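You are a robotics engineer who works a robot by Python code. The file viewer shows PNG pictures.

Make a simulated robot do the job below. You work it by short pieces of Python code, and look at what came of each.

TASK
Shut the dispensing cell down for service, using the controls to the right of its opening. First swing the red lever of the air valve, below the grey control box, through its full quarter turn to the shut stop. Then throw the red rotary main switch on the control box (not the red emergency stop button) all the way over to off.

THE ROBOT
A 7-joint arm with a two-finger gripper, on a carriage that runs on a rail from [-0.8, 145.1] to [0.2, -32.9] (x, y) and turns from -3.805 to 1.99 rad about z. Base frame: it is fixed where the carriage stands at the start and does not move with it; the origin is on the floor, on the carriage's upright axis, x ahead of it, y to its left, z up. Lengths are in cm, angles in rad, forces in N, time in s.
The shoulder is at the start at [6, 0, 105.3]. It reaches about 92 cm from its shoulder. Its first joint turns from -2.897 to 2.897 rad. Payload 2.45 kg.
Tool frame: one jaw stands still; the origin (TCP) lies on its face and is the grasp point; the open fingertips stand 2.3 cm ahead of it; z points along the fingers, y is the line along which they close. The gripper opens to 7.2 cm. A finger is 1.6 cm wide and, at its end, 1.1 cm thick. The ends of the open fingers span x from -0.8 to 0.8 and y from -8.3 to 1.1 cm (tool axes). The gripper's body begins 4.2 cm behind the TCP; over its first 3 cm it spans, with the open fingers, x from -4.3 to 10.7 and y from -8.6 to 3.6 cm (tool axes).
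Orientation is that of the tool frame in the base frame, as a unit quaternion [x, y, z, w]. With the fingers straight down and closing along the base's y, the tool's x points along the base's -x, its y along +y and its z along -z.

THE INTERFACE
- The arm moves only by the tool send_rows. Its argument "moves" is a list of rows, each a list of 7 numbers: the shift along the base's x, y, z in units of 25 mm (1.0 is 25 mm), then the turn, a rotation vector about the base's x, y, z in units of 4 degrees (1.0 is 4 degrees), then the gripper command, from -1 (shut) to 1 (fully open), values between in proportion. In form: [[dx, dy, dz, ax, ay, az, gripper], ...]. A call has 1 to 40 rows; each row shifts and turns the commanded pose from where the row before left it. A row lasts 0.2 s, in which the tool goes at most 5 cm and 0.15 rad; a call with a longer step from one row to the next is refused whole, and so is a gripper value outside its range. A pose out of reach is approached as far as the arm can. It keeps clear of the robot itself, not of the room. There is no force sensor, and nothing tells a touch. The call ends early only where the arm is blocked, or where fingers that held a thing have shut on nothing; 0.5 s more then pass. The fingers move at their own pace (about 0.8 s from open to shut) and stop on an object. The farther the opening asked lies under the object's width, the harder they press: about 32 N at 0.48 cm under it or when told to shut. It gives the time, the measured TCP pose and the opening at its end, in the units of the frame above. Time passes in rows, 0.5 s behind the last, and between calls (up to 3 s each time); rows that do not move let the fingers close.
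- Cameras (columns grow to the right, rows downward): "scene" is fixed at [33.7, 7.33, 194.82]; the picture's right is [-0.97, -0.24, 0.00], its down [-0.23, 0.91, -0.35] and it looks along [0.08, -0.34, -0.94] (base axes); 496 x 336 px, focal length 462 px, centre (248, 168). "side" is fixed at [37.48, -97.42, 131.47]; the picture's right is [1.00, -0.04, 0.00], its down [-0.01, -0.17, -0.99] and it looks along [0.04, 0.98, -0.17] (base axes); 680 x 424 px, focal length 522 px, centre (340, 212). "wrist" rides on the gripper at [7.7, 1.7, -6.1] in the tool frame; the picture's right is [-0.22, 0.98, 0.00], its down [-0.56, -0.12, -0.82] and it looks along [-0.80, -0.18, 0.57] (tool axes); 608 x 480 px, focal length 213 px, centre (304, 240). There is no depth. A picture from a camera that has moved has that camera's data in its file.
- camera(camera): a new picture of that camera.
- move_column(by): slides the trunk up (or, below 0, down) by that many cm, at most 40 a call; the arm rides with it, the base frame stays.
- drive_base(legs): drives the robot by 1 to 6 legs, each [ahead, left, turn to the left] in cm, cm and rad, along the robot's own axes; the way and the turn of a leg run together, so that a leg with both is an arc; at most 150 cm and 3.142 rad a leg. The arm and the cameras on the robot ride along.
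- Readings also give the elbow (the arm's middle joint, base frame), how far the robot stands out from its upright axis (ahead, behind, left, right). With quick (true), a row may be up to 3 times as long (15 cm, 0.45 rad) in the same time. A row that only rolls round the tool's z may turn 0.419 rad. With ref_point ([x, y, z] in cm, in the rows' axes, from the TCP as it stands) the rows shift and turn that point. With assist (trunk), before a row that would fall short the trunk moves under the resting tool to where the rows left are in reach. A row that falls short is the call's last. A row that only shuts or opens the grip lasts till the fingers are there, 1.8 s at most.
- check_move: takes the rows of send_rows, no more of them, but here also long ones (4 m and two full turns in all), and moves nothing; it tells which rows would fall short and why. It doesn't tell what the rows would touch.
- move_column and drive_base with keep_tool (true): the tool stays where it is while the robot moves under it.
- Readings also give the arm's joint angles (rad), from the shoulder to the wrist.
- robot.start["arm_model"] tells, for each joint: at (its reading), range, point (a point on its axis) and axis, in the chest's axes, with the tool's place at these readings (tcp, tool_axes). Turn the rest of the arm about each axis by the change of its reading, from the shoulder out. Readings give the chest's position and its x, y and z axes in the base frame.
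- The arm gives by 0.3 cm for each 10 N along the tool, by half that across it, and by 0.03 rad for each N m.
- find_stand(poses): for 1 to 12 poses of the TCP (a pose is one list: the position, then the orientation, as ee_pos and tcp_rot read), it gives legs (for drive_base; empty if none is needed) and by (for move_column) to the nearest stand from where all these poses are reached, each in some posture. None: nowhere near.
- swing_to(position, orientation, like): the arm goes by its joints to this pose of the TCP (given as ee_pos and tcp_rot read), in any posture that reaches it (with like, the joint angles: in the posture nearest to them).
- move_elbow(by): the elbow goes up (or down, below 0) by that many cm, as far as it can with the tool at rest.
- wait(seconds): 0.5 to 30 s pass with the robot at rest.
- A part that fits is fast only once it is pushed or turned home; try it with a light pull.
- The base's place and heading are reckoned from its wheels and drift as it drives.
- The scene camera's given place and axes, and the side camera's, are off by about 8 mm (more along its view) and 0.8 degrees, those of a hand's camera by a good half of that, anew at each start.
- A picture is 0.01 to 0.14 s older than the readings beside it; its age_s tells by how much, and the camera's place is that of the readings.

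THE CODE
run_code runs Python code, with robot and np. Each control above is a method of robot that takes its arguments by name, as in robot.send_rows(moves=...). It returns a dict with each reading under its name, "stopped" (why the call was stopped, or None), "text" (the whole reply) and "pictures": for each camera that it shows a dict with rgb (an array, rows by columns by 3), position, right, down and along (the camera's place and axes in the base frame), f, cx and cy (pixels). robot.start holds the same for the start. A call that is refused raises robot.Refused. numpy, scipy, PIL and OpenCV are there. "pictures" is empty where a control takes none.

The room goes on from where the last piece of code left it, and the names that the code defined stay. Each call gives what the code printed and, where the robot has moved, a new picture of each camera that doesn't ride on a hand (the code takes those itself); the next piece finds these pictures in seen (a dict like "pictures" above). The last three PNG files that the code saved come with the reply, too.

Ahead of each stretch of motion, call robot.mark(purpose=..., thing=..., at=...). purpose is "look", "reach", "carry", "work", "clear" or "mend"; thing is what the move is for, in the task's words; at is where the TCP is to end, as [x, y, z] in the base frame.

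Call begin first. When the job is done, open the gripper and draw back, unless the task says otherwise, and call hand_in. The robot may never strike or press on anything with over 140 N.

Request:
begin()

```text
The code runs in /workdir/runs/start0.
t: 0.0
ee_pos: [17.18, -36.23, 132.99]
tcp_rot: [0.001, 1.0, 0.0, 0.001]
opening: 7.18
joint angles: [1.847, 0.058, 0.616, 1.471, -0.686, 1.986, -1.885]
elbow: [6.45, -5.99, 145.54]
trunk travel left (down, up): [-53.6, 5.4]
robot x, y, heading: [0.13, 0.04, 0.001]
stands out: [23.2, 22.8, 166.2, 53.9]
chest position: [0.01, 0.02, 105.2]
chest axes: [[1.0, 0.0, 0.0], [0.0, 1.0, 0.0], [0.0, 0.0, 1.0]]
at 0 s; pictures: scene, side
```

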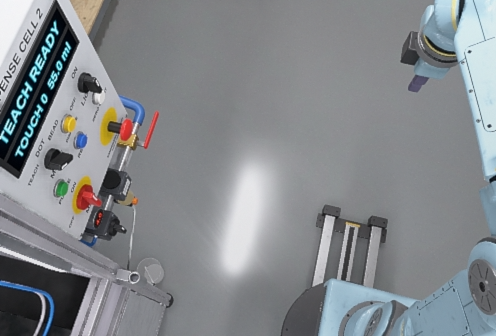

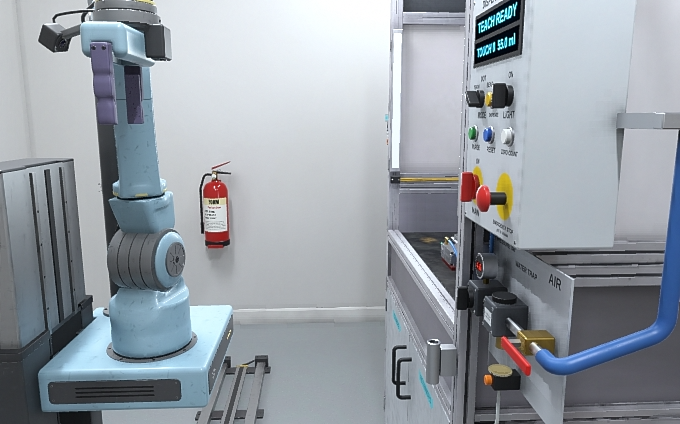

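```python
from PIL import Image
import pprint
s=robot.start
for k,v in s.items():
    if k!='pictures': print(k, v)
for c,p in s['pictures'].items():
    print(c,{k:v for k,v in p.items() if k!='rgb'})
def crop(p,box,sc,name):
    im=Image.fromarray(p['rgb']).crop(box)
    im=im.resize((im.width*sc,im.height*sc),Image.BICUBIC); im.save(name)
crop(s['pictures']['scene'],(40,60,200,280),5,'a.png')
crop(s['pictures']['side'],(440,150,600,424),5,'b.png')
w=robot.camera(camera='wrist')
p=w['pictures']['wrist']; print({k:v for k,v in p.items() if k!='rgb'})
Image.fromarray(p['rgb']).save('w.png')
```

```text
stopped None
text t: 0.0
ee_pos: [17.18, -36.23, 132.99]
tcp_rot: [0.001, 1.0, 0.0, 0.001]
opening: 7.18
joint angles: [1.847, 0.058, 0.616, 1.471, -0.686, 1.986, -1.885]
elbow: [6.45, -5.99, 145.54]
trunk travel left (down, up): [-53.6, 5.4]
robot x, y, heading: [0.13, 0.04, 0.001]
stands out: [23.2, 22.8, 166.2, 53.9]
chest position: [0.01, 0.02, 105.2]
chest axes: [[1.0, 0.0, 0.0], [0.0, 1.0, 0.0], [0.0, 0.0, 1.0]]
t 0.0
ee_pos [17.18, -36.23, 132.99]
tcp_rot [0.001, 1.0, 0.0, 0.001]
opening 7.18
joint angles [1.847, 0.058, 0.616, 1.471, -0.686, 1.986, -1.885]
elbow [6.45, -5.99, 145.54]
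trunk travel left (down, up) [-53.6, 5.4]
robot x, y, heading [0.13, 0.04, 0.001]
stands out [23.2, 22.8, 166.2, 53.9]
chest position [0.01, 0.02, 105.2]
chest axes [[1.0, 0.0, 0.0], [0.0, 1.0, 0.0], [0.0, 0.0, 1.0]]
arm_model {'at': [1.84586, 0.0576, 0.6168, 1.47061, -0.68609, 1.98549, -1.88461], 'range': [[-2.86234, 2.86234], [-1.46608, 2.05949], [-2.56563, 2.56563], [0.03491, 2.56563], [-2.86234, 2.86234], [-2.86234, 2.86234], [-3.00197, 3.00197]], 'point': [[6.0, 0.0, -16.84], [6.0, 0.0, 0.0], [5.81, -0.67, 12.16], [6.65, -5.85, 40.34], [9.91, -15.47, 44.71], [17.23, -36.23, 45.88], [17.24, -36.23, 38.88]], 'axis': [[0.0, 0.0, -1.0], [0.9624, -0.2716, 0.0], [-0.0157, -0.0555, 0.9983], [0.9419, 0.3341, 0.0333], [0.3322, -0.9417, 0.0531], [0.8242, -0.2685, -0.4987], [0.0016, -0.0007, -1.0]], 'slides': [False, False, False, False, False, False, False], 'tcp': [17.26, -36.24, 27.72], 'tool_axes': [[-1.0, 0.0011, -0.0016], [0.0011, 1.0, -0.0007], [0.0016, -0.0007, -1.0]]}
scene {'position': array([ 33.7 ,   7.33, 194.82]), 'right': array([-0.9695, -0.2449,  0.    ]), 'down': array([-0.2298,  0.9097, -0.3459]), 'along': array([ 0.0847, -0.3354, -0.9383]), 'f': 461.6, 'cx': 248.0, 'cy': 168.0, 'age_s': 0.035}
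wrist {'position': array([  9.59, -34.46, 139.19]), 'right': array([ 0.2199,  0.9755, -0.0028]), 'down': array([ 0.5582, -0.1235,  0.8205]), 'along': array([ 0.8001, -0.1819, -0.5717]), 'f': 213.3, 'cx': 304.0, 'cy': 240.0, 'age_s': 0.046}
side {'position': array([ 37.48, -97.42, 131.47]), 'right': array([ 0.9991, -0.0421,  0.    ]), 'down': array([-0.0072, -0.1719, -0.9851]), 'along': array([ 0.0415,  0.9842, -0.1721]), 'f': 522.1, 'cx': 340.0, 'cy': 212.0, 'age_s': 0.024}
{'position': array([  9.59, -34.46, 139.19]), 'right': array([ 0.2199,  0.9755, -0.0028]), 'down': array([ 0.5582, -0.1235,  0.8205]), 'along': array([ 0.8001, -0.1819, -0.5717]), 'f': 213.3, 'cx': 304.0, 'cy': 240.0, 'age_s': 0.046}
at 0 s; pictures: a.png, b.png, w.png
```

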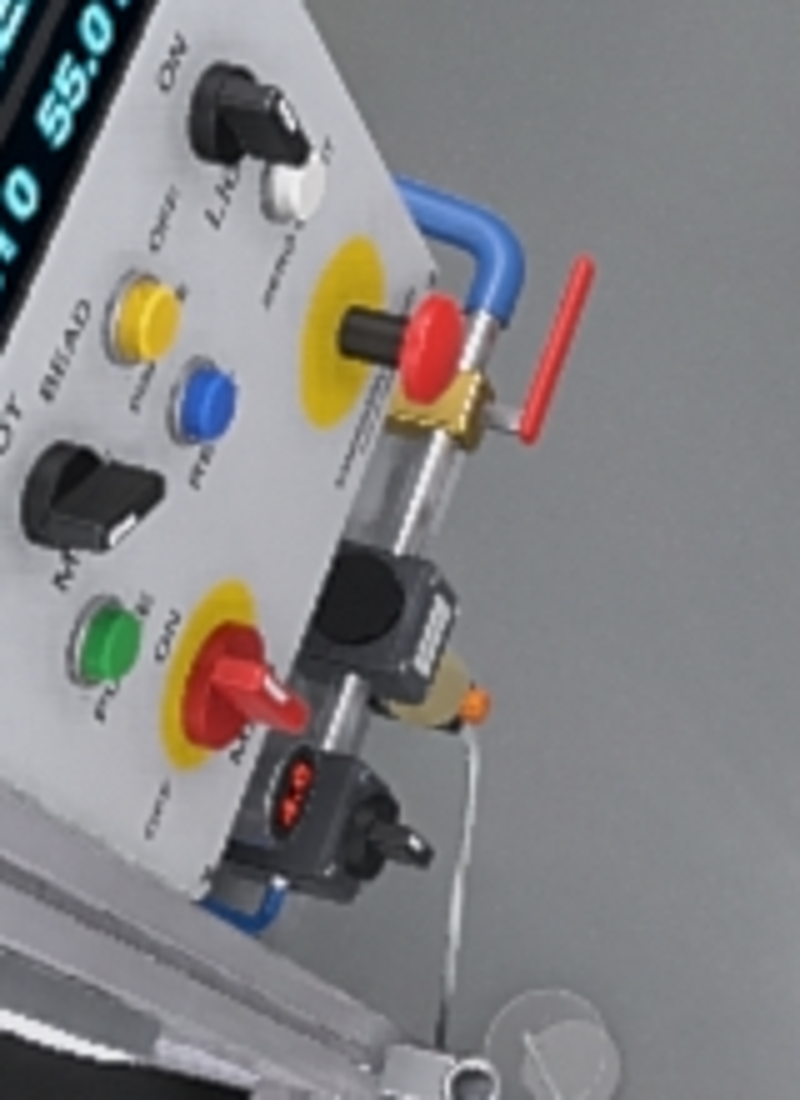

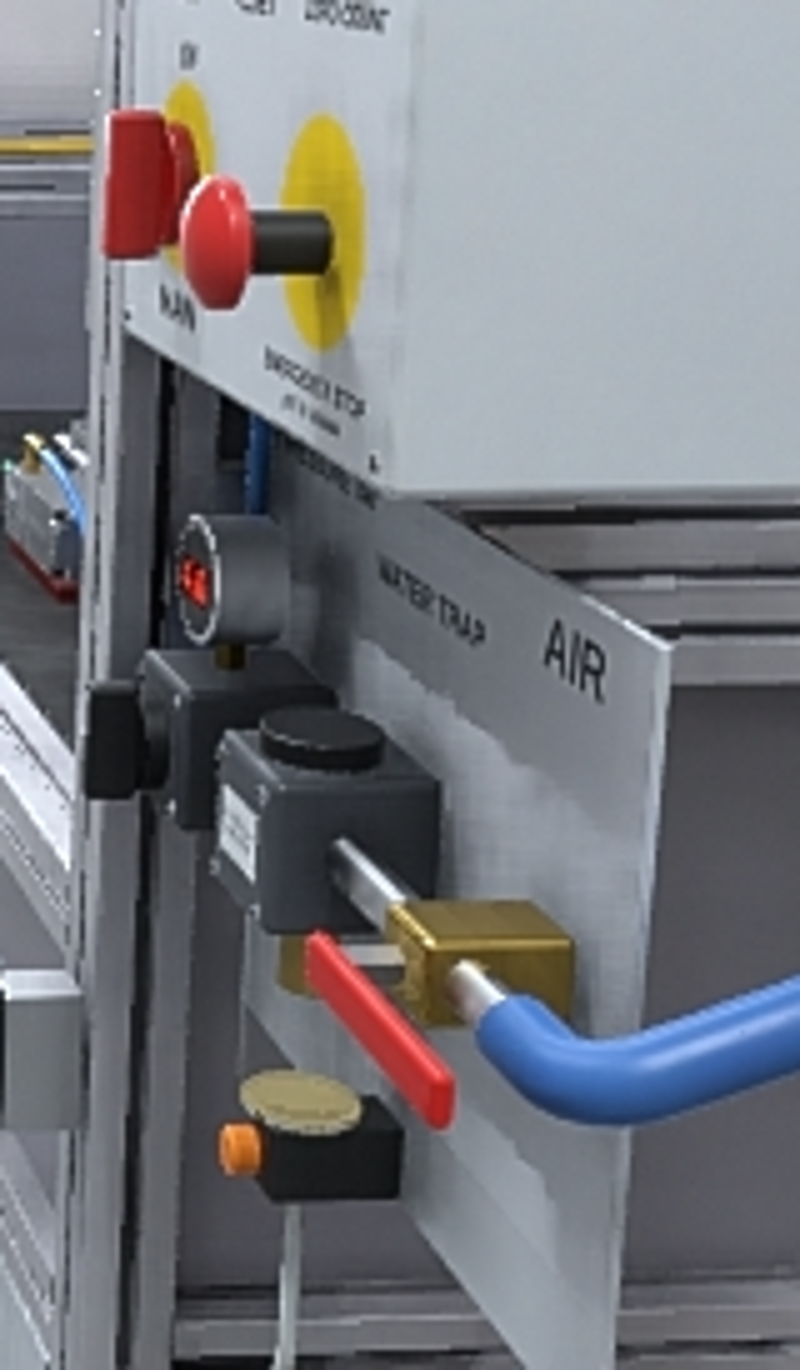

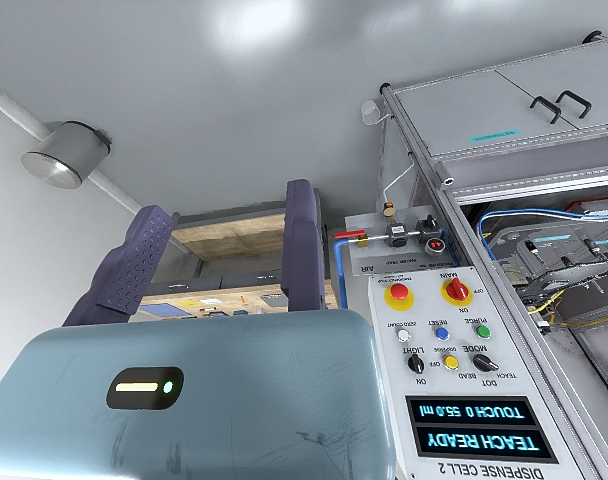

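```python
P0={'scene':s['pictures']['scene'],'side':s['pictures']['side'],'wrist':p}
im=Image.fromarray(p['rgb']).crop((320,190,500,340)).resize((1080,900),Image.BICUBIC); im.save('w.png')
def ray(p,u,v):
    d=np.array(p['along'])+np.array(p['right'])*(u-p['cx'])/p['f']+np.array(p['down'])*(v-p['cy'])/p['f']
    return np.array(p['position'],float), d/np.linalg.norm(d)
def tri(obs):
    A=np.zeros((3,3));b=np.zeros(3);R=[]
    for p,u,v in obs:
        o,d=ray(p,u,v);M=np.eye(3)-np.outer(d,d);A+=M;b+=M@o;R.append((o,M))
    x=np.linalg.solve(A,b)
    return x,[float(np.round(np.linalg.norm(M@(x-o)),2)) for o,M in R]
def proj(p,x):
    d=np.array(x,float)-p['position'];z=d@p['along']
    return np.array([p['cx']+p['f']*(d@p['right'])/z,p['cy']+p['f']*(d@p['down'])/z])
np.set_printoptions(precision=2,suppress=True)
A=lambda u,v:(P0['scene'],40+u/5,60+v/5)
B=lambda u,v:(P0['side'],440+u/5,150+v/5)
for n,o in {'levertip':[A(584,262),B(440,1100)],'leverroot':[A(529,438),B(318,952)],'estop':[A(440,348),B(198,243)],'estopbase':[A(343,332),B(323,232)],
 'mainbase':[A(209,675),B(186,182)],'main top front':[A(266,668),B(115,113)],'main bot front':[A(302,718),B(112,256)],'corner':[A(441,272),B(388,495)],'corner2':[A(202,895),B(124,333)],'orange':[A(480,706),B(230,1149)]}.items():
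    x,r=tri(o);print(n,x,r,(proj(p,x)-[320,190])*6)
```

```text
levertip [ 65.4  -34.63  99.45] [0.61, 0.61] [135.96 272.83]
leverroot [ 65.17 -25.69  99.59] [0.45, 0.45] [312.11 250.22]
estop [ 62.24 -20.93 120.22] [0.62, 0.62] [533.17 608.01]
estopbase [ 65.92 -20.66 120.43] [0.41, 0.41] [526.08 644.53]
mainbase [ 65.82  -7.59 120.34] [0.51, 0.51] [875.76 617.09]
main top front [ 63.1   -7.8  122.77] [0.46, 0.46] [926.39 654.23]
main bot front [ 63.32  -7.48 117.69] [0.49, 0.49] [874.39 529.15]
corner [ 66.04 -26.58 113.73] [0.41, 0.41] [346.97 511.94]
corner2 [ 65.81  -1.23 113.82] [0.64, 0.64] [978.05 454.68]
orange [ 66.54 -15.82  88.17] [0.73, 0.73] [457.37  78.04]
at 0 s; pictures: w.png
```

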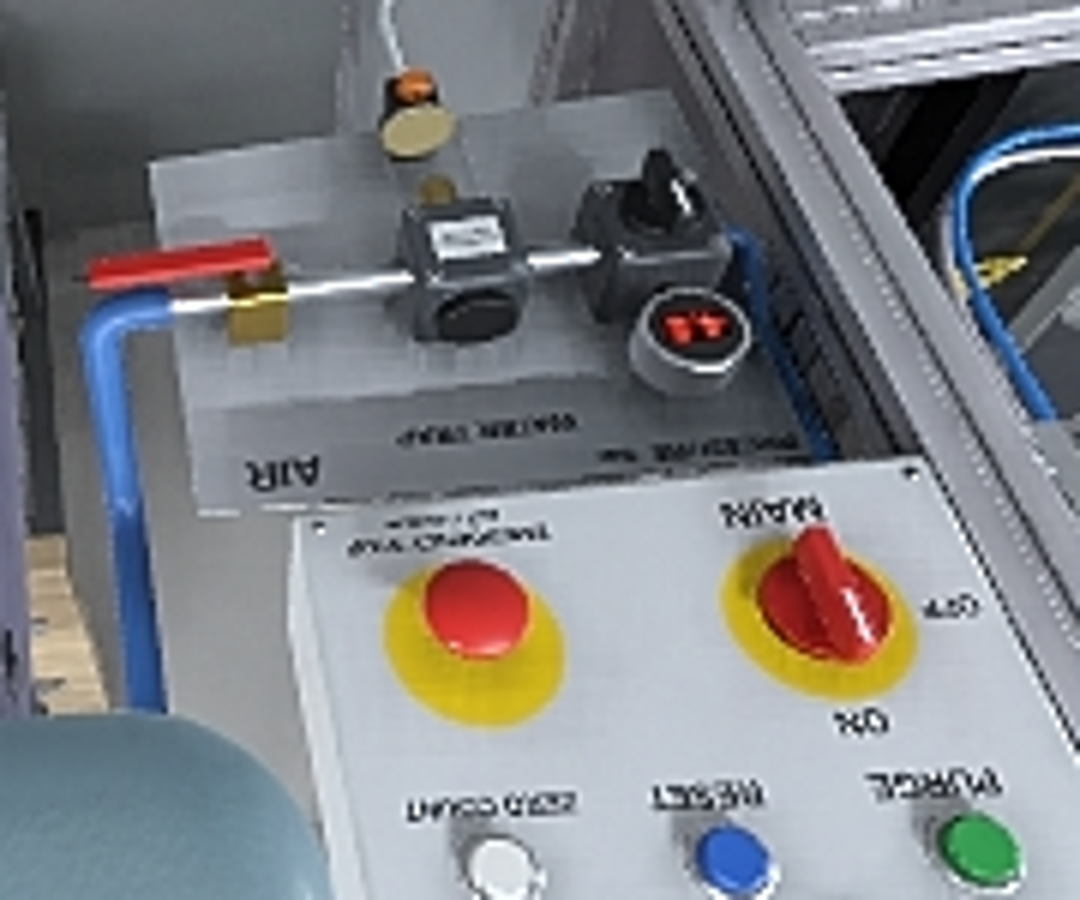

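```python
from scipy.spatial.transform import Rotation as Rot, Slerp
def RM(x,y,z): return Rot.from_matrix(np.array([x,y,z],float).T)
RA=RM([0,-1,0],[0,0,-1],[1,0,0])
RB=RM([0,1,0],[0,0,1],[1,0,0])
Rx=lambda d:Rot.from_rotvec([np.radians(d),0,0])
cur=(np.array(s['ee_pos']),Rot.from_quat(s['tcp_rot']))
def rows_from(poses,start):
    out=[];p0,R0=start
    for p1,R1,g in poses:
        out.append([float(v) for v in list((np.array(p1)-p0)/2.5)+list(np.degrees((R1*R0.inv()).as_rotvec())/4)+[g]])
        p0,R0=np.array(p1,float),R1
    return out
piv=np.array([64.5,-27.5,99.5])
for n,R in (('A',RA),('B',RB)):
    print(n,np.degrees((R*cur[1].inv()).magnitude()))
    poses=[([52,-34,99.5],R,0),(piv+[0,-6.5,0],R,0)]
    for a in (30,60,90): poses.append((piv+Rx(a).apply([0,-6.5,0]),Rx(a)*R,0))
    poses+=[([55,-27.5,93],Rx(90)*R,0),([53,-9,120],Rx(90)*R,0),([62.5,-9,120],Rx(90)*R,0),([62.5,-9,120],Rx(45)*R,0),([62.5,-9,120],R,0),([52,-9,120],R,0)]
    print(robot.check_move(moves=rows_from(poses,cur))['text'])
am=s['arm_model']
def fk(q,pts=False):
    T=np.eye(4);P=[]
    for qi,a,pt,ax in zip(q,am['at'],am['point'],am['axis']):
        P.append((T@np.r_[pt,1])[:3]+[0,0,105.2])
        M=np.eye(4);M[:3,:3]=Rot.from_rotvec(np.array(ax)/np.linalg.norm(ax)*(qi-a)).as_matrix();M[:3,3]=pt-M[:3,:3]@pt
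        T=T@M
    x=(T@np.r_[am['tcp'],1])[:3]+[0,0,105.2];R=Rot.from_matrix(T[:3,:3]@np.array(am['tool_axes']).T)
    return (x,R,P) if pts else (x,R)
def ik(q,x,R):
    q=np.array(q,float)
    for i in range(50):
        x0,R0=fk(q);e=np.r_[(x-x0)/30,(R*R0.inv()).as_rotvec()]
        if np.linalg.norm(e)<1e-4:break
        J=np.zeros((6,7))
        for j in range(7):
            d=q.copy();d[j]+=1e-5;x1,R1=fk(d);J[:,j]=np.r_[(x1-x0)/30,(R1*R0.inv()).as_rotvec()]/1e-5
        q+=J.T@np.linalg.solve(J@J.T+1e-4*np.eye(6),e)
    return q
for n,R in (('A',RA),('B',RB)):
    poses=[([52,-34,99.5],R,0),(piv+[0,-6.5,0],R,0)]
    for a in (30,60,90): poses.append((piv+Rx(a).apply([0,-6.5,0]),Rx(a)*R,0))
    poses+=[([55,-27.5,93],Rx(90)*R,0),([53,-9,120],Rx(90)*R,0),([62.5,-9,120],Rx(90)*R,0),([62.5,-9,120],Rx(45)*R,0),([62.5,-9,120],R,0),([52,-9,120],R,0)]
    q=np.array(s['joint angles']);p0,R0=cur
    print(n)
    for p1,R1,g in poses:
        for t in np.linspace(0,1,15)[1:]:
            q=ik(q,p0+(np.array(p1)-p0)*t,Rot.from_rotvec((R1*R0.inv()).as_rotvec()*t)*R0)
        p0,R0=np.array(p1,float),R1
        print(p0,q,fk(q,True)[2][3])
```

```text
A 120.00006615935719
every row is in reach
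B 119.86770323586885
every row is in reach
A
[ 52.  -34.   99.5] [ 1.39  0.97  0.68  2.07  1.83  1.17 -5.16] [ 14.58 -34.09 125.85]
[ 64.5 -34.   99.5] [ 1.14  1.05  0.67  1.75  1.99  1.01 -5.04] [ 23.37 -32.5  122.64]
[ 64.5  -33.13  96.25] [ 1.19  1.16  0.76  1.75  2.    0.97 -4.64] [ 22.73 -34.63 118.73]
[ 64.5  -30.75  93.87] [ 1.22  1.26  0.86  1.79  2.06  0.95 -4.29] [ 22.15 -36.09 115.12]
[ 64.5 -27.5  93. ] [ 1.25  1.35  0.97  1.86  2.16  0.92 -3.97] [ 21.56 -37.07 111.97]
[ 55.  -27.5  93. ] [ 1.45  1.32  0.95  2.12  2.06  1.02 -4.06] [ 13.96 -39.19 113.12]
[ 53.  -9. 120.] [ 1.48  0.53  1.48  2.43  2.84  1.05 -3.94] [ 11.73 -20.24 140.12]
[ 62.5  -9.  120. ] [ 1.16  0.64  1.26  2.15  2.93  0.96 -4.03] [ 19.51 -21.71 136.95]
[ 62.5  -9.  120. ] [ 1.01  0.48  0.99  2.15  2.79  0.97 -4.51] [ 19.65 -15.59 140.31]
[ 62.5  -9.  120. ] [ 0.83  0.39  0.74  2.15  2.71  0.99 -5.12] [ 20.07 -11.6  141.66]
[ 52.  -9. 120.] [ 1.02  0.15  0.76  2.45  2.51  1.16 -4.96] [ 12.93  -6.17 144.9 ]
B
[ 52.  -34.   99.5] [ 1.5   1.05  0.84  2.07  1.88  1.02 -2.07] [ 11.37 -36.25 123.07]
[ 64.5 -34.   99.5] [ 1.24  1.13  0.83  1.75  2.02  0.88 -1.98] [ 21.1  -34.77 120.19]
[ 64.5  -33.13  96.25] [ 1.28  1.26  0.93  1.75  2.05  0.83 -1.6 ] [ 20.24 -36.78 115.52]
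[ 64.5  -30.75  93.87] [ 1.31  1.38  1.02  1.79  2.12  0.8  -1.28] [ 19.57 -37.99 111.1 ]
[ 64.5 -27.5  93. ] [ 1.33  1.48  1.13  1.86  2.25  0.78 -1.  ] [ 19.1  -38.55 107.2 ]
[ 55.  -27.5  93. ] [ 1.54  1.46  1.1   2.12  2.18  0.85 -1.07] [ 10.83 -40.39 107.92]
[ 53.  -9. 120.] [ 1.49  0.7   1.6   2.43  2.97  1.07 -1.06] [ 11.98 -25.53 136.42]
[ 62.5  -9.  120. ] [ 1.21  0.77  1.4   2.15  3.01  0.98 -1.11] [ 19.82 -25.55 133.8 ]
[ 62.5  -9.  120. ] [ 1.1   0.56  1.14  2.15  2.86  0.96 -1.52] [ 19.49 -18.71 138.81]
[ 62.5  -9.  120. ] [ 0.93  0.43  0.87  2.15  2.75  0.98 -2.07] [ 19.83 -13.55 141.07]
[ 52.  -9. 120.] [ 1.17  0.18  0.94  2.45  2.54  1.14 -1.87] [ 12.57  -7.56 144.72]
at 0 s; pictures: scene, side
```

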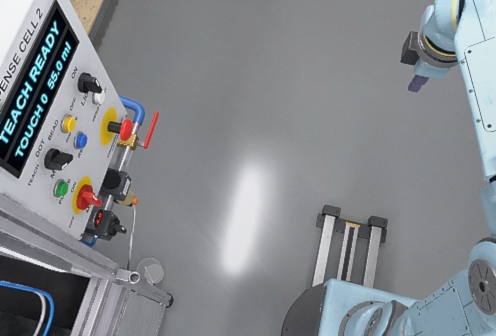

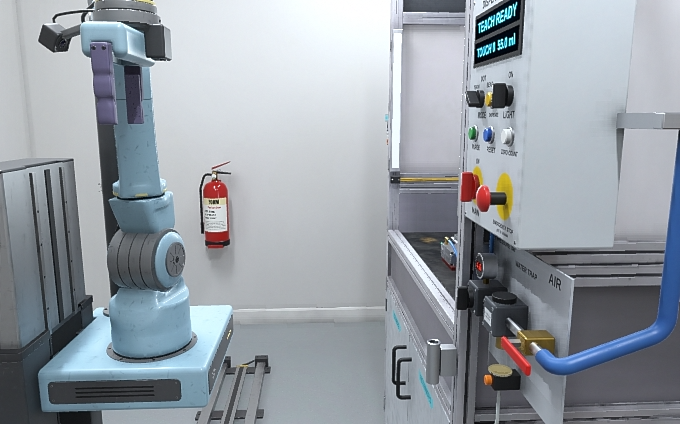

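```python
def pose(r): return (np.array(r['ee_pos'],float),Rot.from_quat(r['tcp_rot']))
def prof(n,ramp=3):
    v=np.array([min(1,(i+1)/(ramp+1),(n-i)/(ramp+1)) for i in range(n)]);return np.cumsum(v)/v.sum()
def line(a,b,n,g0,g1=None,ramp=3):
    g1=g0 if g1 is None else g1
    rv=(b[1]*a[1].inv()).as_rotvec()
    return [(a[0]+(np.array(b[0])-a[0])*t,Rot.from_rotvec(rv*t)*a[1],g0+(g1-g0)*t) for t in prof(n,ramp)]
tgt=(np.array([54,-33.6,101.0]),RB)
rows=rows_from(line(cur,tgt,19,0.0),cur)
print(robot.check_move(moves=rows)['text'])
robot.mark(purpose='reach',thing='red lever of the air valve',at=[54,-33.6,101.0])
r=robot.send_rows(moves=rows);print(r['text'])
w1=robot.camera(camera='wrist')['pictures']['wrist']
Image.fromarray(w1['rgb']).resize((1216,960),Image.BICUBIC).save('w.png')
```

```text
every row is in reach
t: 4.3
ee_pos: [54.14, -33.76, 100.97]
tcp_rot: [0.499, 0.501, 0.498, 0.501]
opening: 3.61
joint angles: [1.417, 0.993, 0.789, 2.037, 1.909, 1.051, -2.021]
elbow: [14.13, -34.39, 125.05]
joints allow a turn about the tool's z of: [6.109, -1.047]
trunk travel left (down, up): [-53.6, 5.4]
robot x, y, heading: [0.13, 0.04, 0.001]
stands out: [56.5, 22.8, 166.2, 53.9]
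chest position: [0.01, 0.01, 105.18]
chest axes: [[1.0, 0.0, 0.0], [0.0, 1.0, 0.0001], [0.0, -0.0001, 1.0]]
at 4 s; pictures: scene, side, w.png
```

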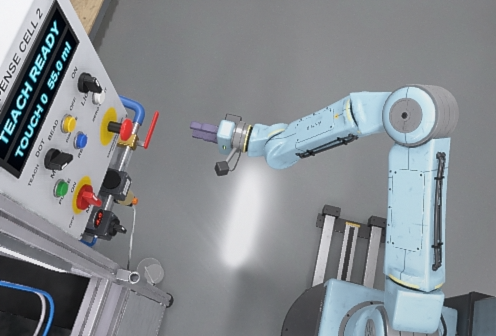

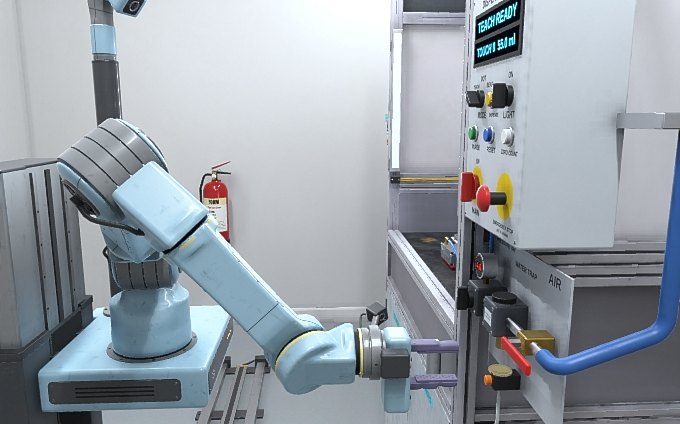

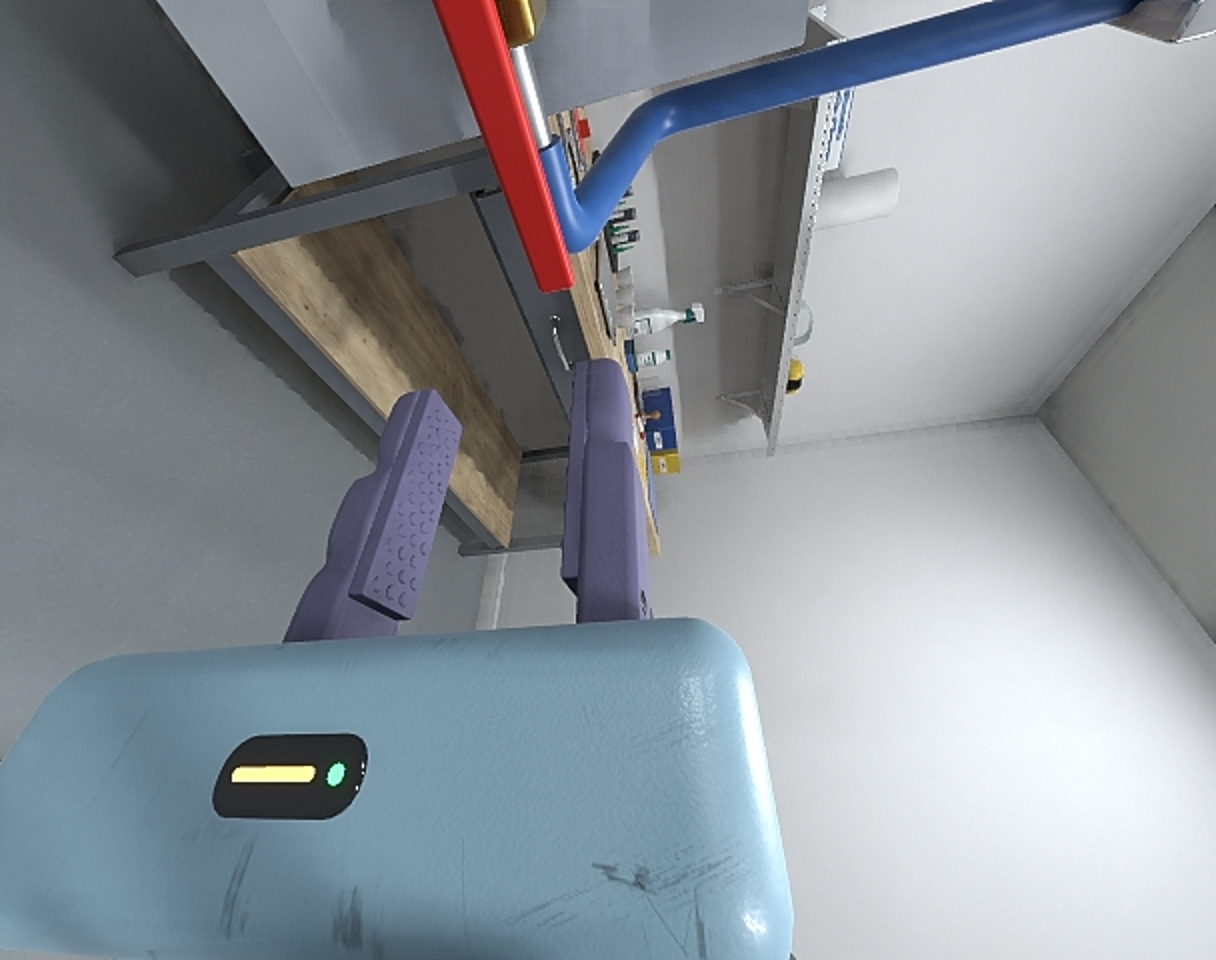

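```python
S1=dict(seen);r1=r
crop(S1['scene'],(110,85,230,165),10,'a.png')
crop(S1['side'],(420,310,570,410),8,'b.png')
crop(w1,(180,0,340,240),5,'w.png')
c1=pose(r1)
for t in ([0.8,0,2.3],[-0.8,0,2.3],[0.8,1.1,2.3],[-0.8,1.1,2.3],[0.8,-3.6,2.3],[-0.8,-3.6,2.3],[-0.8,-4.7,2.3]):
    x=c1[0]+c1[1].apply(t)
    print(t,(proj(S1['scene'],x)-[110,85])*10,(proj(S1['side'],x)-[420,310])*8,(proj(w1,x)-[180,0])*5)
print({k:v for k,v in w1.items() if k!='rgb'})
```

```text
[0.8, 0, 2.3] [836.83 410.13] [335.73 348.33] [583.43 924.02]
[-0.8, 0, 2.3] [857.05 347.58] [362.42 391.05] [ 618.6  1033.88]
[0.8, 1.1, 2.3] [831.24 388.97] [338.37 285.96] [692.25 904.81]
[-0.8, 1.1, 2.3] [851.69 325.9 ] [365.19 327.34] [ 716.16 1018.6 ]
[0.8, -3.6, 2.3] [854.37 476.52] [327.18 550.16] [253.87 982.22]
[-0.8, -3.6, 2.3] [873.86 415.61] [353.44 597.15] [ 320.7  1080.52]
[-0.8, -4.7, 2.3] [878.79 435.56] [350.73 659.4 ] [ 235.69 1093.84]
{'position': array([ 48.07, -26.07, 102.86]), 'right': array([ 0.  , -0.21,  0.98]), 'down': array([-0.82, -0.56, -0.12]), 'along': array([ 0.57, -0.8 , -0.18]), 'f': 213.3, 'cx': 304.0, 'cy': 240.0, 'age_s': 0.034}
at 4 s; pictures: a.png, b.png, w.png
```

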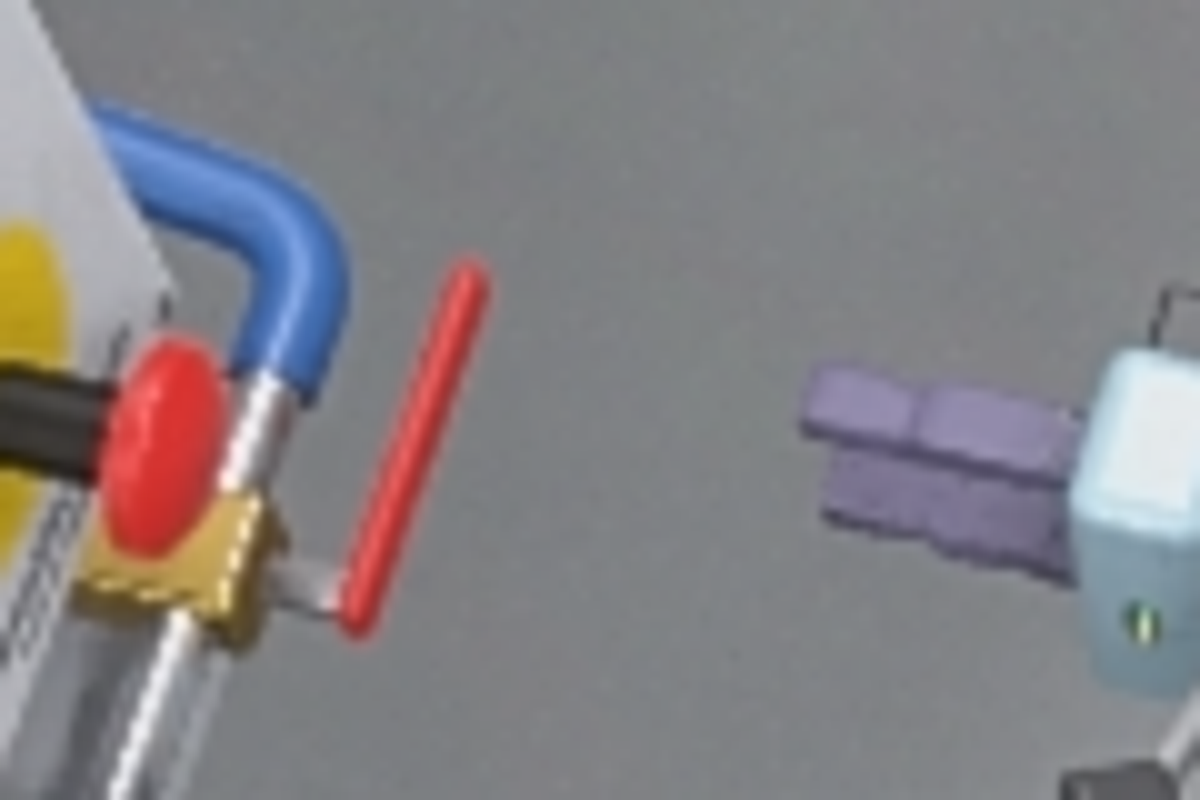

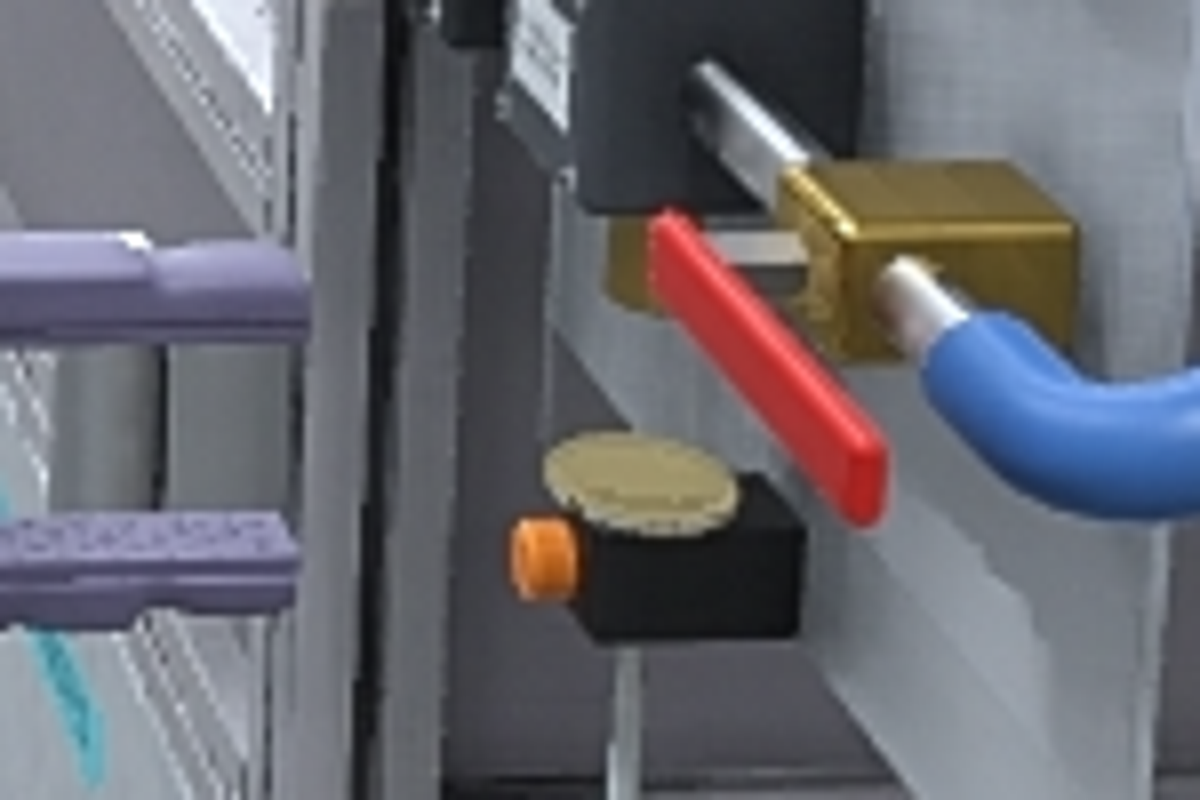

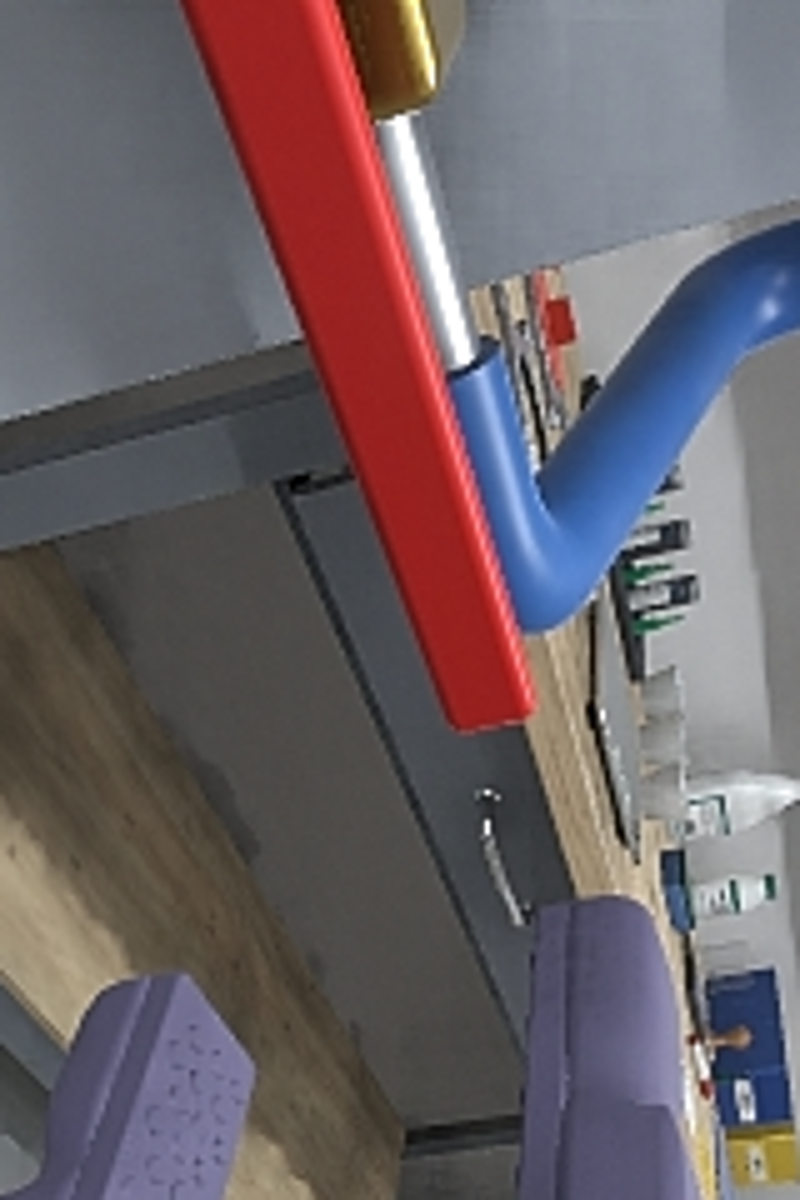

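```python
from scipy.optimize import least_squares
w0=P0['wrist']
views={'sc':(P0['scene'],0),'si':(P0['side'],1),'w0':(w0,2),'w1':(w1,2)}
def corr(p,v):
    M=np.array([p['right'],p['down'],p['along']]).T
    M2=M@Rot.from_rotvec(v[3:]).as_matrix()
    q=dict(p);q['position']=p['position']+M@v[:3];q['right'],q['down'],q['along']=M2.T;return q
a5=lambda u,v:('sc',40+u/5,60+v/5); b5=lambda u,v:('si',440+u/5,150+v/5)
a10=lambda u,v:('sc',110+u/10,85+v/10); b8=lambda u,v:('si',420+u/8,310+v/8)
W0=lambda u,v:('w0',320+u/6,190+v/6); W1=lambda u,v:('w1',180+u/5,v/5)
T1=lambda t:c1[0]+c1[1].apply(t); T0=lambda t:cur[0]+cur[1].apply(t)
known=[(T1([0.8,0,2.3]),[a10(799,432),W1(538,906)]),(T1([-0.8,0,2.3]),[b8(309,342)]),
(T1([0.8,-3.6,2.3]),[a10(820,508),b8(279,513),W1(186,973)]),(T1([-0.8,-3.6,2.3]),[b8(302,556),W1(256,1072)]),
(T0([0.8,-7.2,2.3]),[('w0',157.5,205)]),(T0([-0.8,-7.2,2.3]),[('w0',176,223)])]
unk={'tip_ft':[b8(851,447),W1(522,721),a10(487,258),W0(92,287)],'tip_fb':[b8(848,526),W1(453,732),W0(88,262)],
'root_ft':[b8(652,213),a10(372,632),W0(273,264)],
'hose':[b8(948,345),a10(272,385),W1(462,362),W0(170,308)],
'ebase':[a5(343,332),b5(323,232),W0(474,645)],'mbase':[a5(209,675),b5(186,182),W0(818,615)],
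'scr1':[W0(318,524),b5(374,462),a5(432,277)],'scr2':[W0(910,471),b5(127,315),a5(208,876)],
'pl_tr':[b5(668,643),W0(200,513),('w1',403,22.5)],'pl_br':[W0(150,163),('w1',146,93)],
'green':[a5(114,645),('si',470.5,133),W0(982,845)],'blue':[a5(212,405),('si',486.5,134),W0(733,856)],
'orange':[a5(482,706),b5(228,1149),W0(416,82)],
'mtop':[a5(266,668),b5(112,113),W0(868,648)],'mbot':[a5(302,718),b5(109,254),W0(815,527)],
'stem':[a10(270,584),b8(806,262)]}
def solve():
    names=list(unk)
    x0=np.r_[np.zeros(18),np.concatenate([tri([(views[c][0],u,v) for c,u,v in unk[n]])[0] for n in names])]
    def res(x):
        C={k:corr(p,x[6*i:6*i+6]) for k,(p,i) in views.items()};e=[]
        for X,obs in known+[(x[18+3*i:21+3*i],unk[n]) for i,n in enumerate(names)]:
            for c,u,v in obs:e+=list((proj(C[c],X)-[u,v])/0.7)
        sg=np.r_[.6,.6,1.2,.011,.011,.011]
        return np.r_[e,x[:6]/sg,x[6:12]/sg,x[12:18]/sg/0.6]
    o=least_squares(res,x0,loss='soft_l1');x=o.x
    C={k:corr(p,x[6*i:6*i+6]) for k,(p,i) in views.items()}
    for i in range(3):print(x[6*i:6*i+3],np.degrees(x[6*i+3:6*i+6]))
    for X,obs in known:print('k',[(c,list(np.round(proj(C[c],X)-[u,v],1).tolist())) for c,u,v in obs])
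    for i,n in enumerate(names):
        X=x[18+3*i:21+3*i];print(n,X,[(c,np.round(proj(C[c],X)-[u,v],1).tolist()) for c,u,v in unk[n]])
    return x,C
cal,C=solve()
```

```text
[ 0.12 -0.38  0.72] [0.12 0.31 0.19]
[0.2  0.58 0.23] [-0.06  0.59  0.15]
[ 0.28 -0.    0.75] [0.37 0.73 0.09]
k [('sc', [0.2, 0.4]), ('w1', [-0.2, 0.8])]
k [('si', [0.2, 0.9])]
k [('sc', [-0.1, -0.6]), ('si', [-0.4, -0.4]), ('w1', [-0.4, 0.1])]
k [('si', [-0.0, -0.0]), ('w1', [1.1, 1.6])]
k [('w0', [-0.9, -3.5])]
k [('w0', [1.6, -1.9])]
tip_ft [ 64.95 -35.88  99.62] [('si', [0.1, 0.5]), ('w1', [0.6, -0.1]), ('sc', [-0.1, 0.9]), ('w0', [0.0, -1.0])]
tip_fb [ 65.   -35.86  98.37] [('si', [0.2, -0.4]), ('w1', [-0.2, 0.2]), ('w0', [0.4, 0.1])]
root_ft [ 64.96 -26.7   99.72] [('si', [-0.4, 0.0]), ('sc', [-1.3, -0.8]), ('w0', [0.1, -0.7])]
hose [ 68.31 -31.98  99.58] [('si', [0.5, -0.3]), ('sc', [2.1, 0.0]), ('w1', [-0.1, -0.0]), ('w0', [0.1, -0.1])]
ebase [ 66.13 -21.9  119.72] [('sc', [-0.3, -0.1]), ('si', [-0.2, -0.1]), ('w0', [-0.2, -0.4])]
mbase [ 66.16  -8.76 119.59] [('sc', [-0.1, 0.1]), ('si', [-0.1, -0.3]), ('w0', [-0.3, -0.3])]
scr1 [ 66.01 -27.13 113.92] [('w0', [-0.1, 0.3]), ('si', [0.1, 0.0]), ('sc', [0.1, 0.2])]
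scr2 [ 66.02  -3.03 113.86] [('w0', [0.1, -0.3]), ('si', [-0.0, -0.1]), ('sc', [-0.1, -0.1])]
pl_tr [ 72.26 -32.07 110.05] [('si', [-0.2, 0.1]), ('w0', [-0.3, 0.8]), ('w1', [-0.1, -0.1])]
pl_br [ 70.83 -31.75  87.36] [('w0', [0.2, 0.3]), ('w1', [-0.0, 0.1])]
green [ 65.23  -7.11 128.65] [('sc', [0.4, 0.0]), ('si', [0.7, 0.1]), ('w0', [0.4, 0.1])]
blue [ 65.26 -15.16 128.64] [('sc', [0.2, -0.2]), ('si', [0.2, 0.4]), ('w0', [0.4, 0.3])]
orange [ 66.52 -16.98  87.8 ] [('sc', [0.6, 0.5]), ('si', [0.4, -0.1]), ('w0', [-0.2, 0.1])]
mtop [ 63.39  -8.91 122.  ] [('sc', [-0.2, 0.2]), ('si', [-0.3, -0.1]), ('w0', [-0.5, 0.0])]
mbot [ 63.59  -8.64 117.01] [('sc', [-0.1, -0.1]), ('si', [-0.1, 0.1]), ('w0', [0.1, 0.0])]
stem [ 67.58 -27.43  99.01] [('sc', [-0.6, -0.3]), ('si', [-0.3, 0.1])]
at 4 s; pictures: none, as the robot has not moved
```

```python
def wp(name='w.png'):
    w=robot.camera(camera='wrist')['pictures']['wrist']
    Image.fromarray(w['rgb']).resize((1216,960),Image.BICUBIC).save(name);return w
tgt=(np.array([64.3,-33.9,100.2]),RB)
robot.mark(purpose='reach',thing='red lever of the air valve',at=[64.3,-33.9,99.7])
r=robot.send_rows(moves=rows_from(line(c1,tgt,7,0.0,ramp=2),c1));print(r['text'])
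w2=wp();c2=pose(r)
sc=robot.camera(camera='scene')['pictures']['scene'];si=robot.camera(camera='side')['pictures']['side']
crop(sc,(110,85,230,165),10,'a.png')
crop(si,(420,310,570,410),8,'b.png')
```

```text
t: 6.1
ee_pos: [64.28, -33.83, 100.31]
tcp_rot: [0.5, 0.501, 0.501, 0.498]
opening: 3.61
joint angles: [1.21, 1.082, 0.777, 1.765, 2.014, 0.923, -1.941]
elbow: [21.64, -33.83, 122.21]
joints allow a turn about the tool's z of: [6.109, -1.222]
trunk travel left (down, up): [-53.6, 5.4]
robot x, y, heading: [0.13, 0.04, 0.001]
stands out: [66.6, 22.8, 166.2, 53.9]
chest position: [0.0, 0.02, 105.21]
chest axes: [[1.0, 0.0, 0.0001], [0.0, 1.0, 0.0], [-0.0001, 0.0, 1.0]]
at 6 s; pictures: scene, side, w.png, a.png, b.png
```

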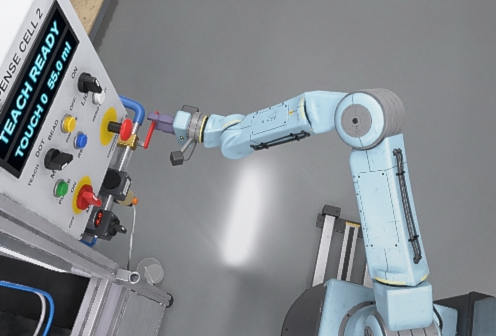

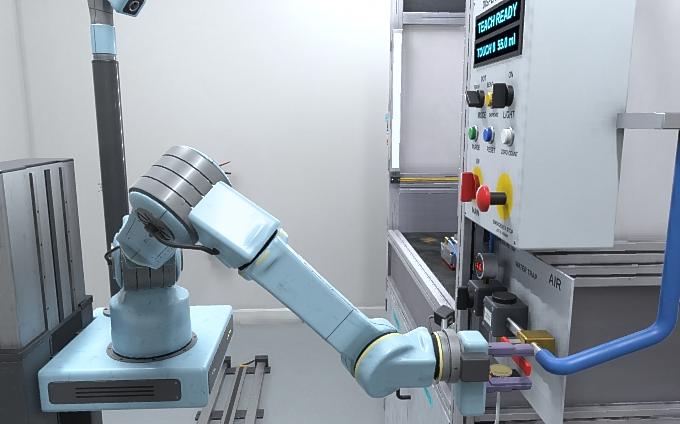

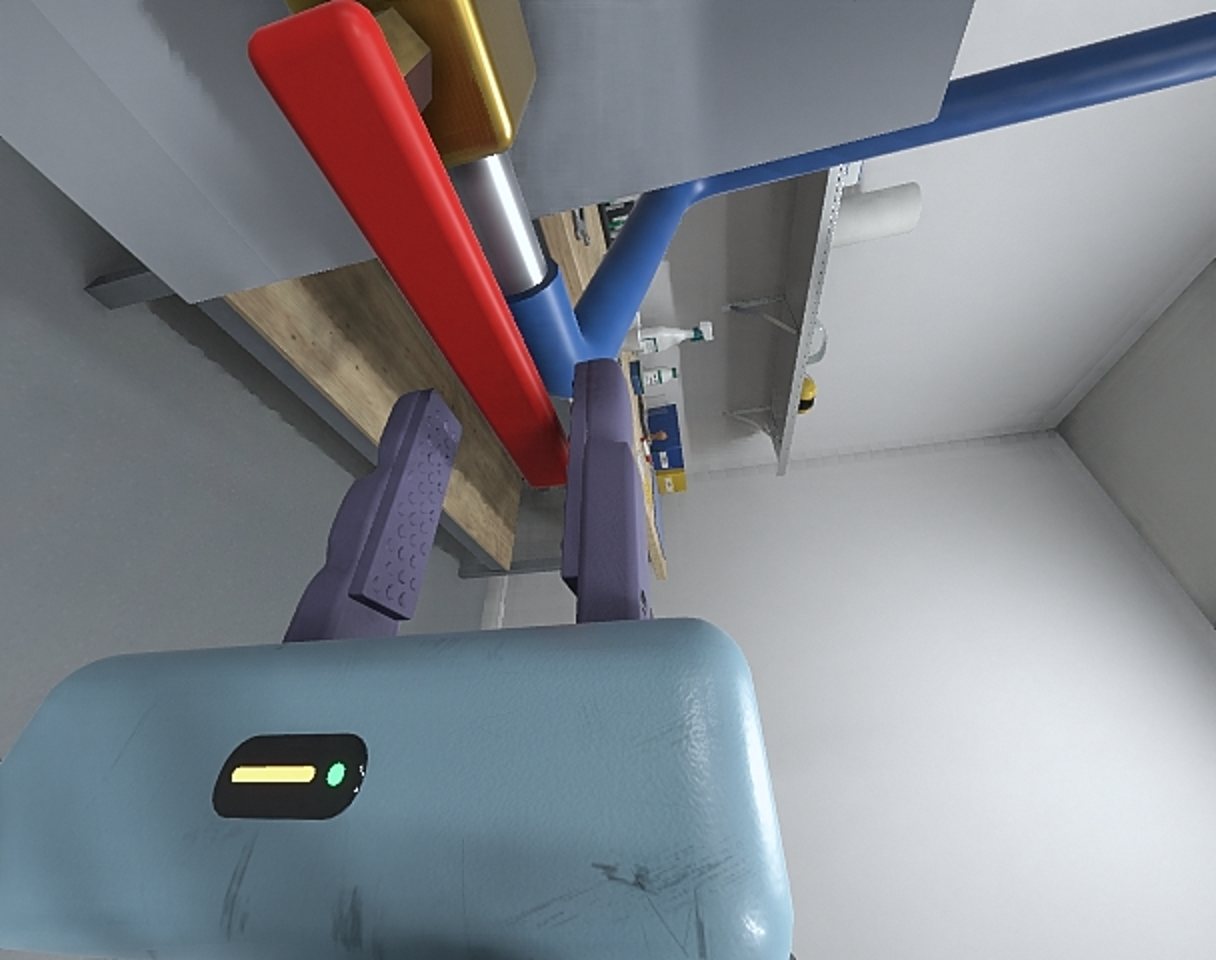

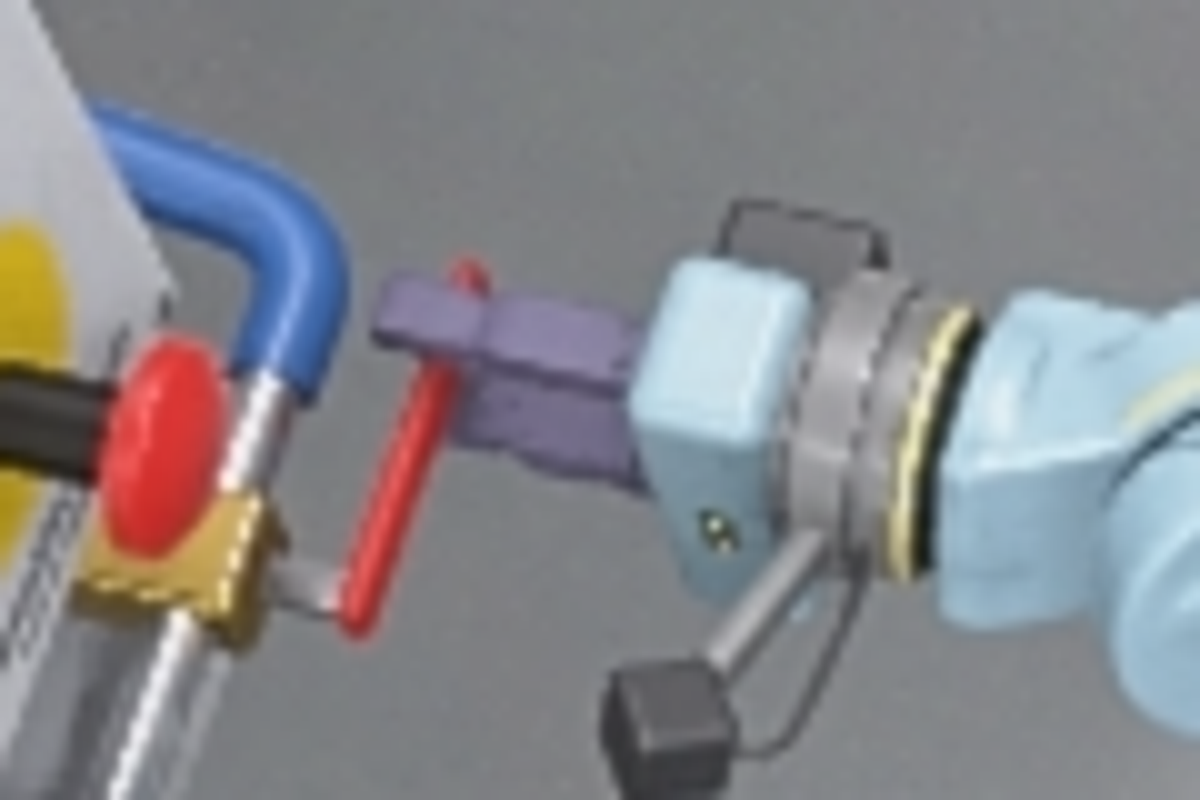

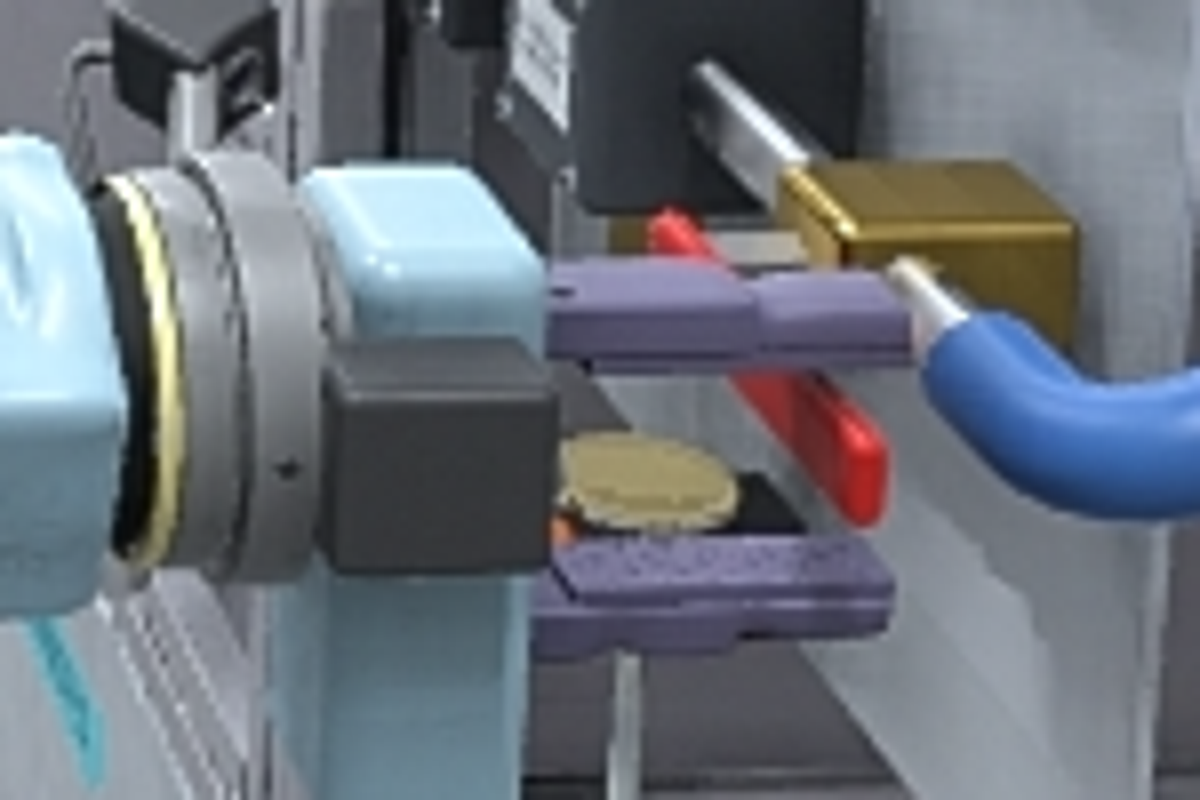

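```python
def onx(p,u,v,x):
    o,d=ray(p,u,v);return o+d*(x-o[0])/d[0]
W2=corr(w2,cal[12:18])
for n,(u,v) in {'root bot':(250,38),'root top':(338,4),'tip bot':(530,487),'bot edge':(377,260),'top edge front':(455,260)}.items():
    print(n,onx(W2,u/2,v/2,65.0))
print('top back',onx(W2,485/2,260/2,65.6))
print(tri([(W2,265,243.5),(C['w1'],180+453/5,732/5),(C['si'],420+848/8,310+526/8)]))
print('brass corner',tri([(W2,508/2,140/2),(C['w1'],180+430/5,85/5),(C['si'],420+848/8,310+230/8)]))
```

```text
root bot [ 65.   -26.99  98.38]
root top [ 65.   -26.98  99.45]
tip bot [ 65.   -35.5   98.26]
bot edge [ 65.   -29.33  98.18]
top edge front [ 65.   -29.59  99.32]
top back [ 65.6  -29.95  99.52]
(array([ 65.07, -35.77,  98.28]), [0.14, 0.15, 0.04])
brass corner (array([ 67.66, -29.  , 100.19]), [0.15, 0.03, 0.13])
at 6 s; pictures: none, as the robot has not moved
```

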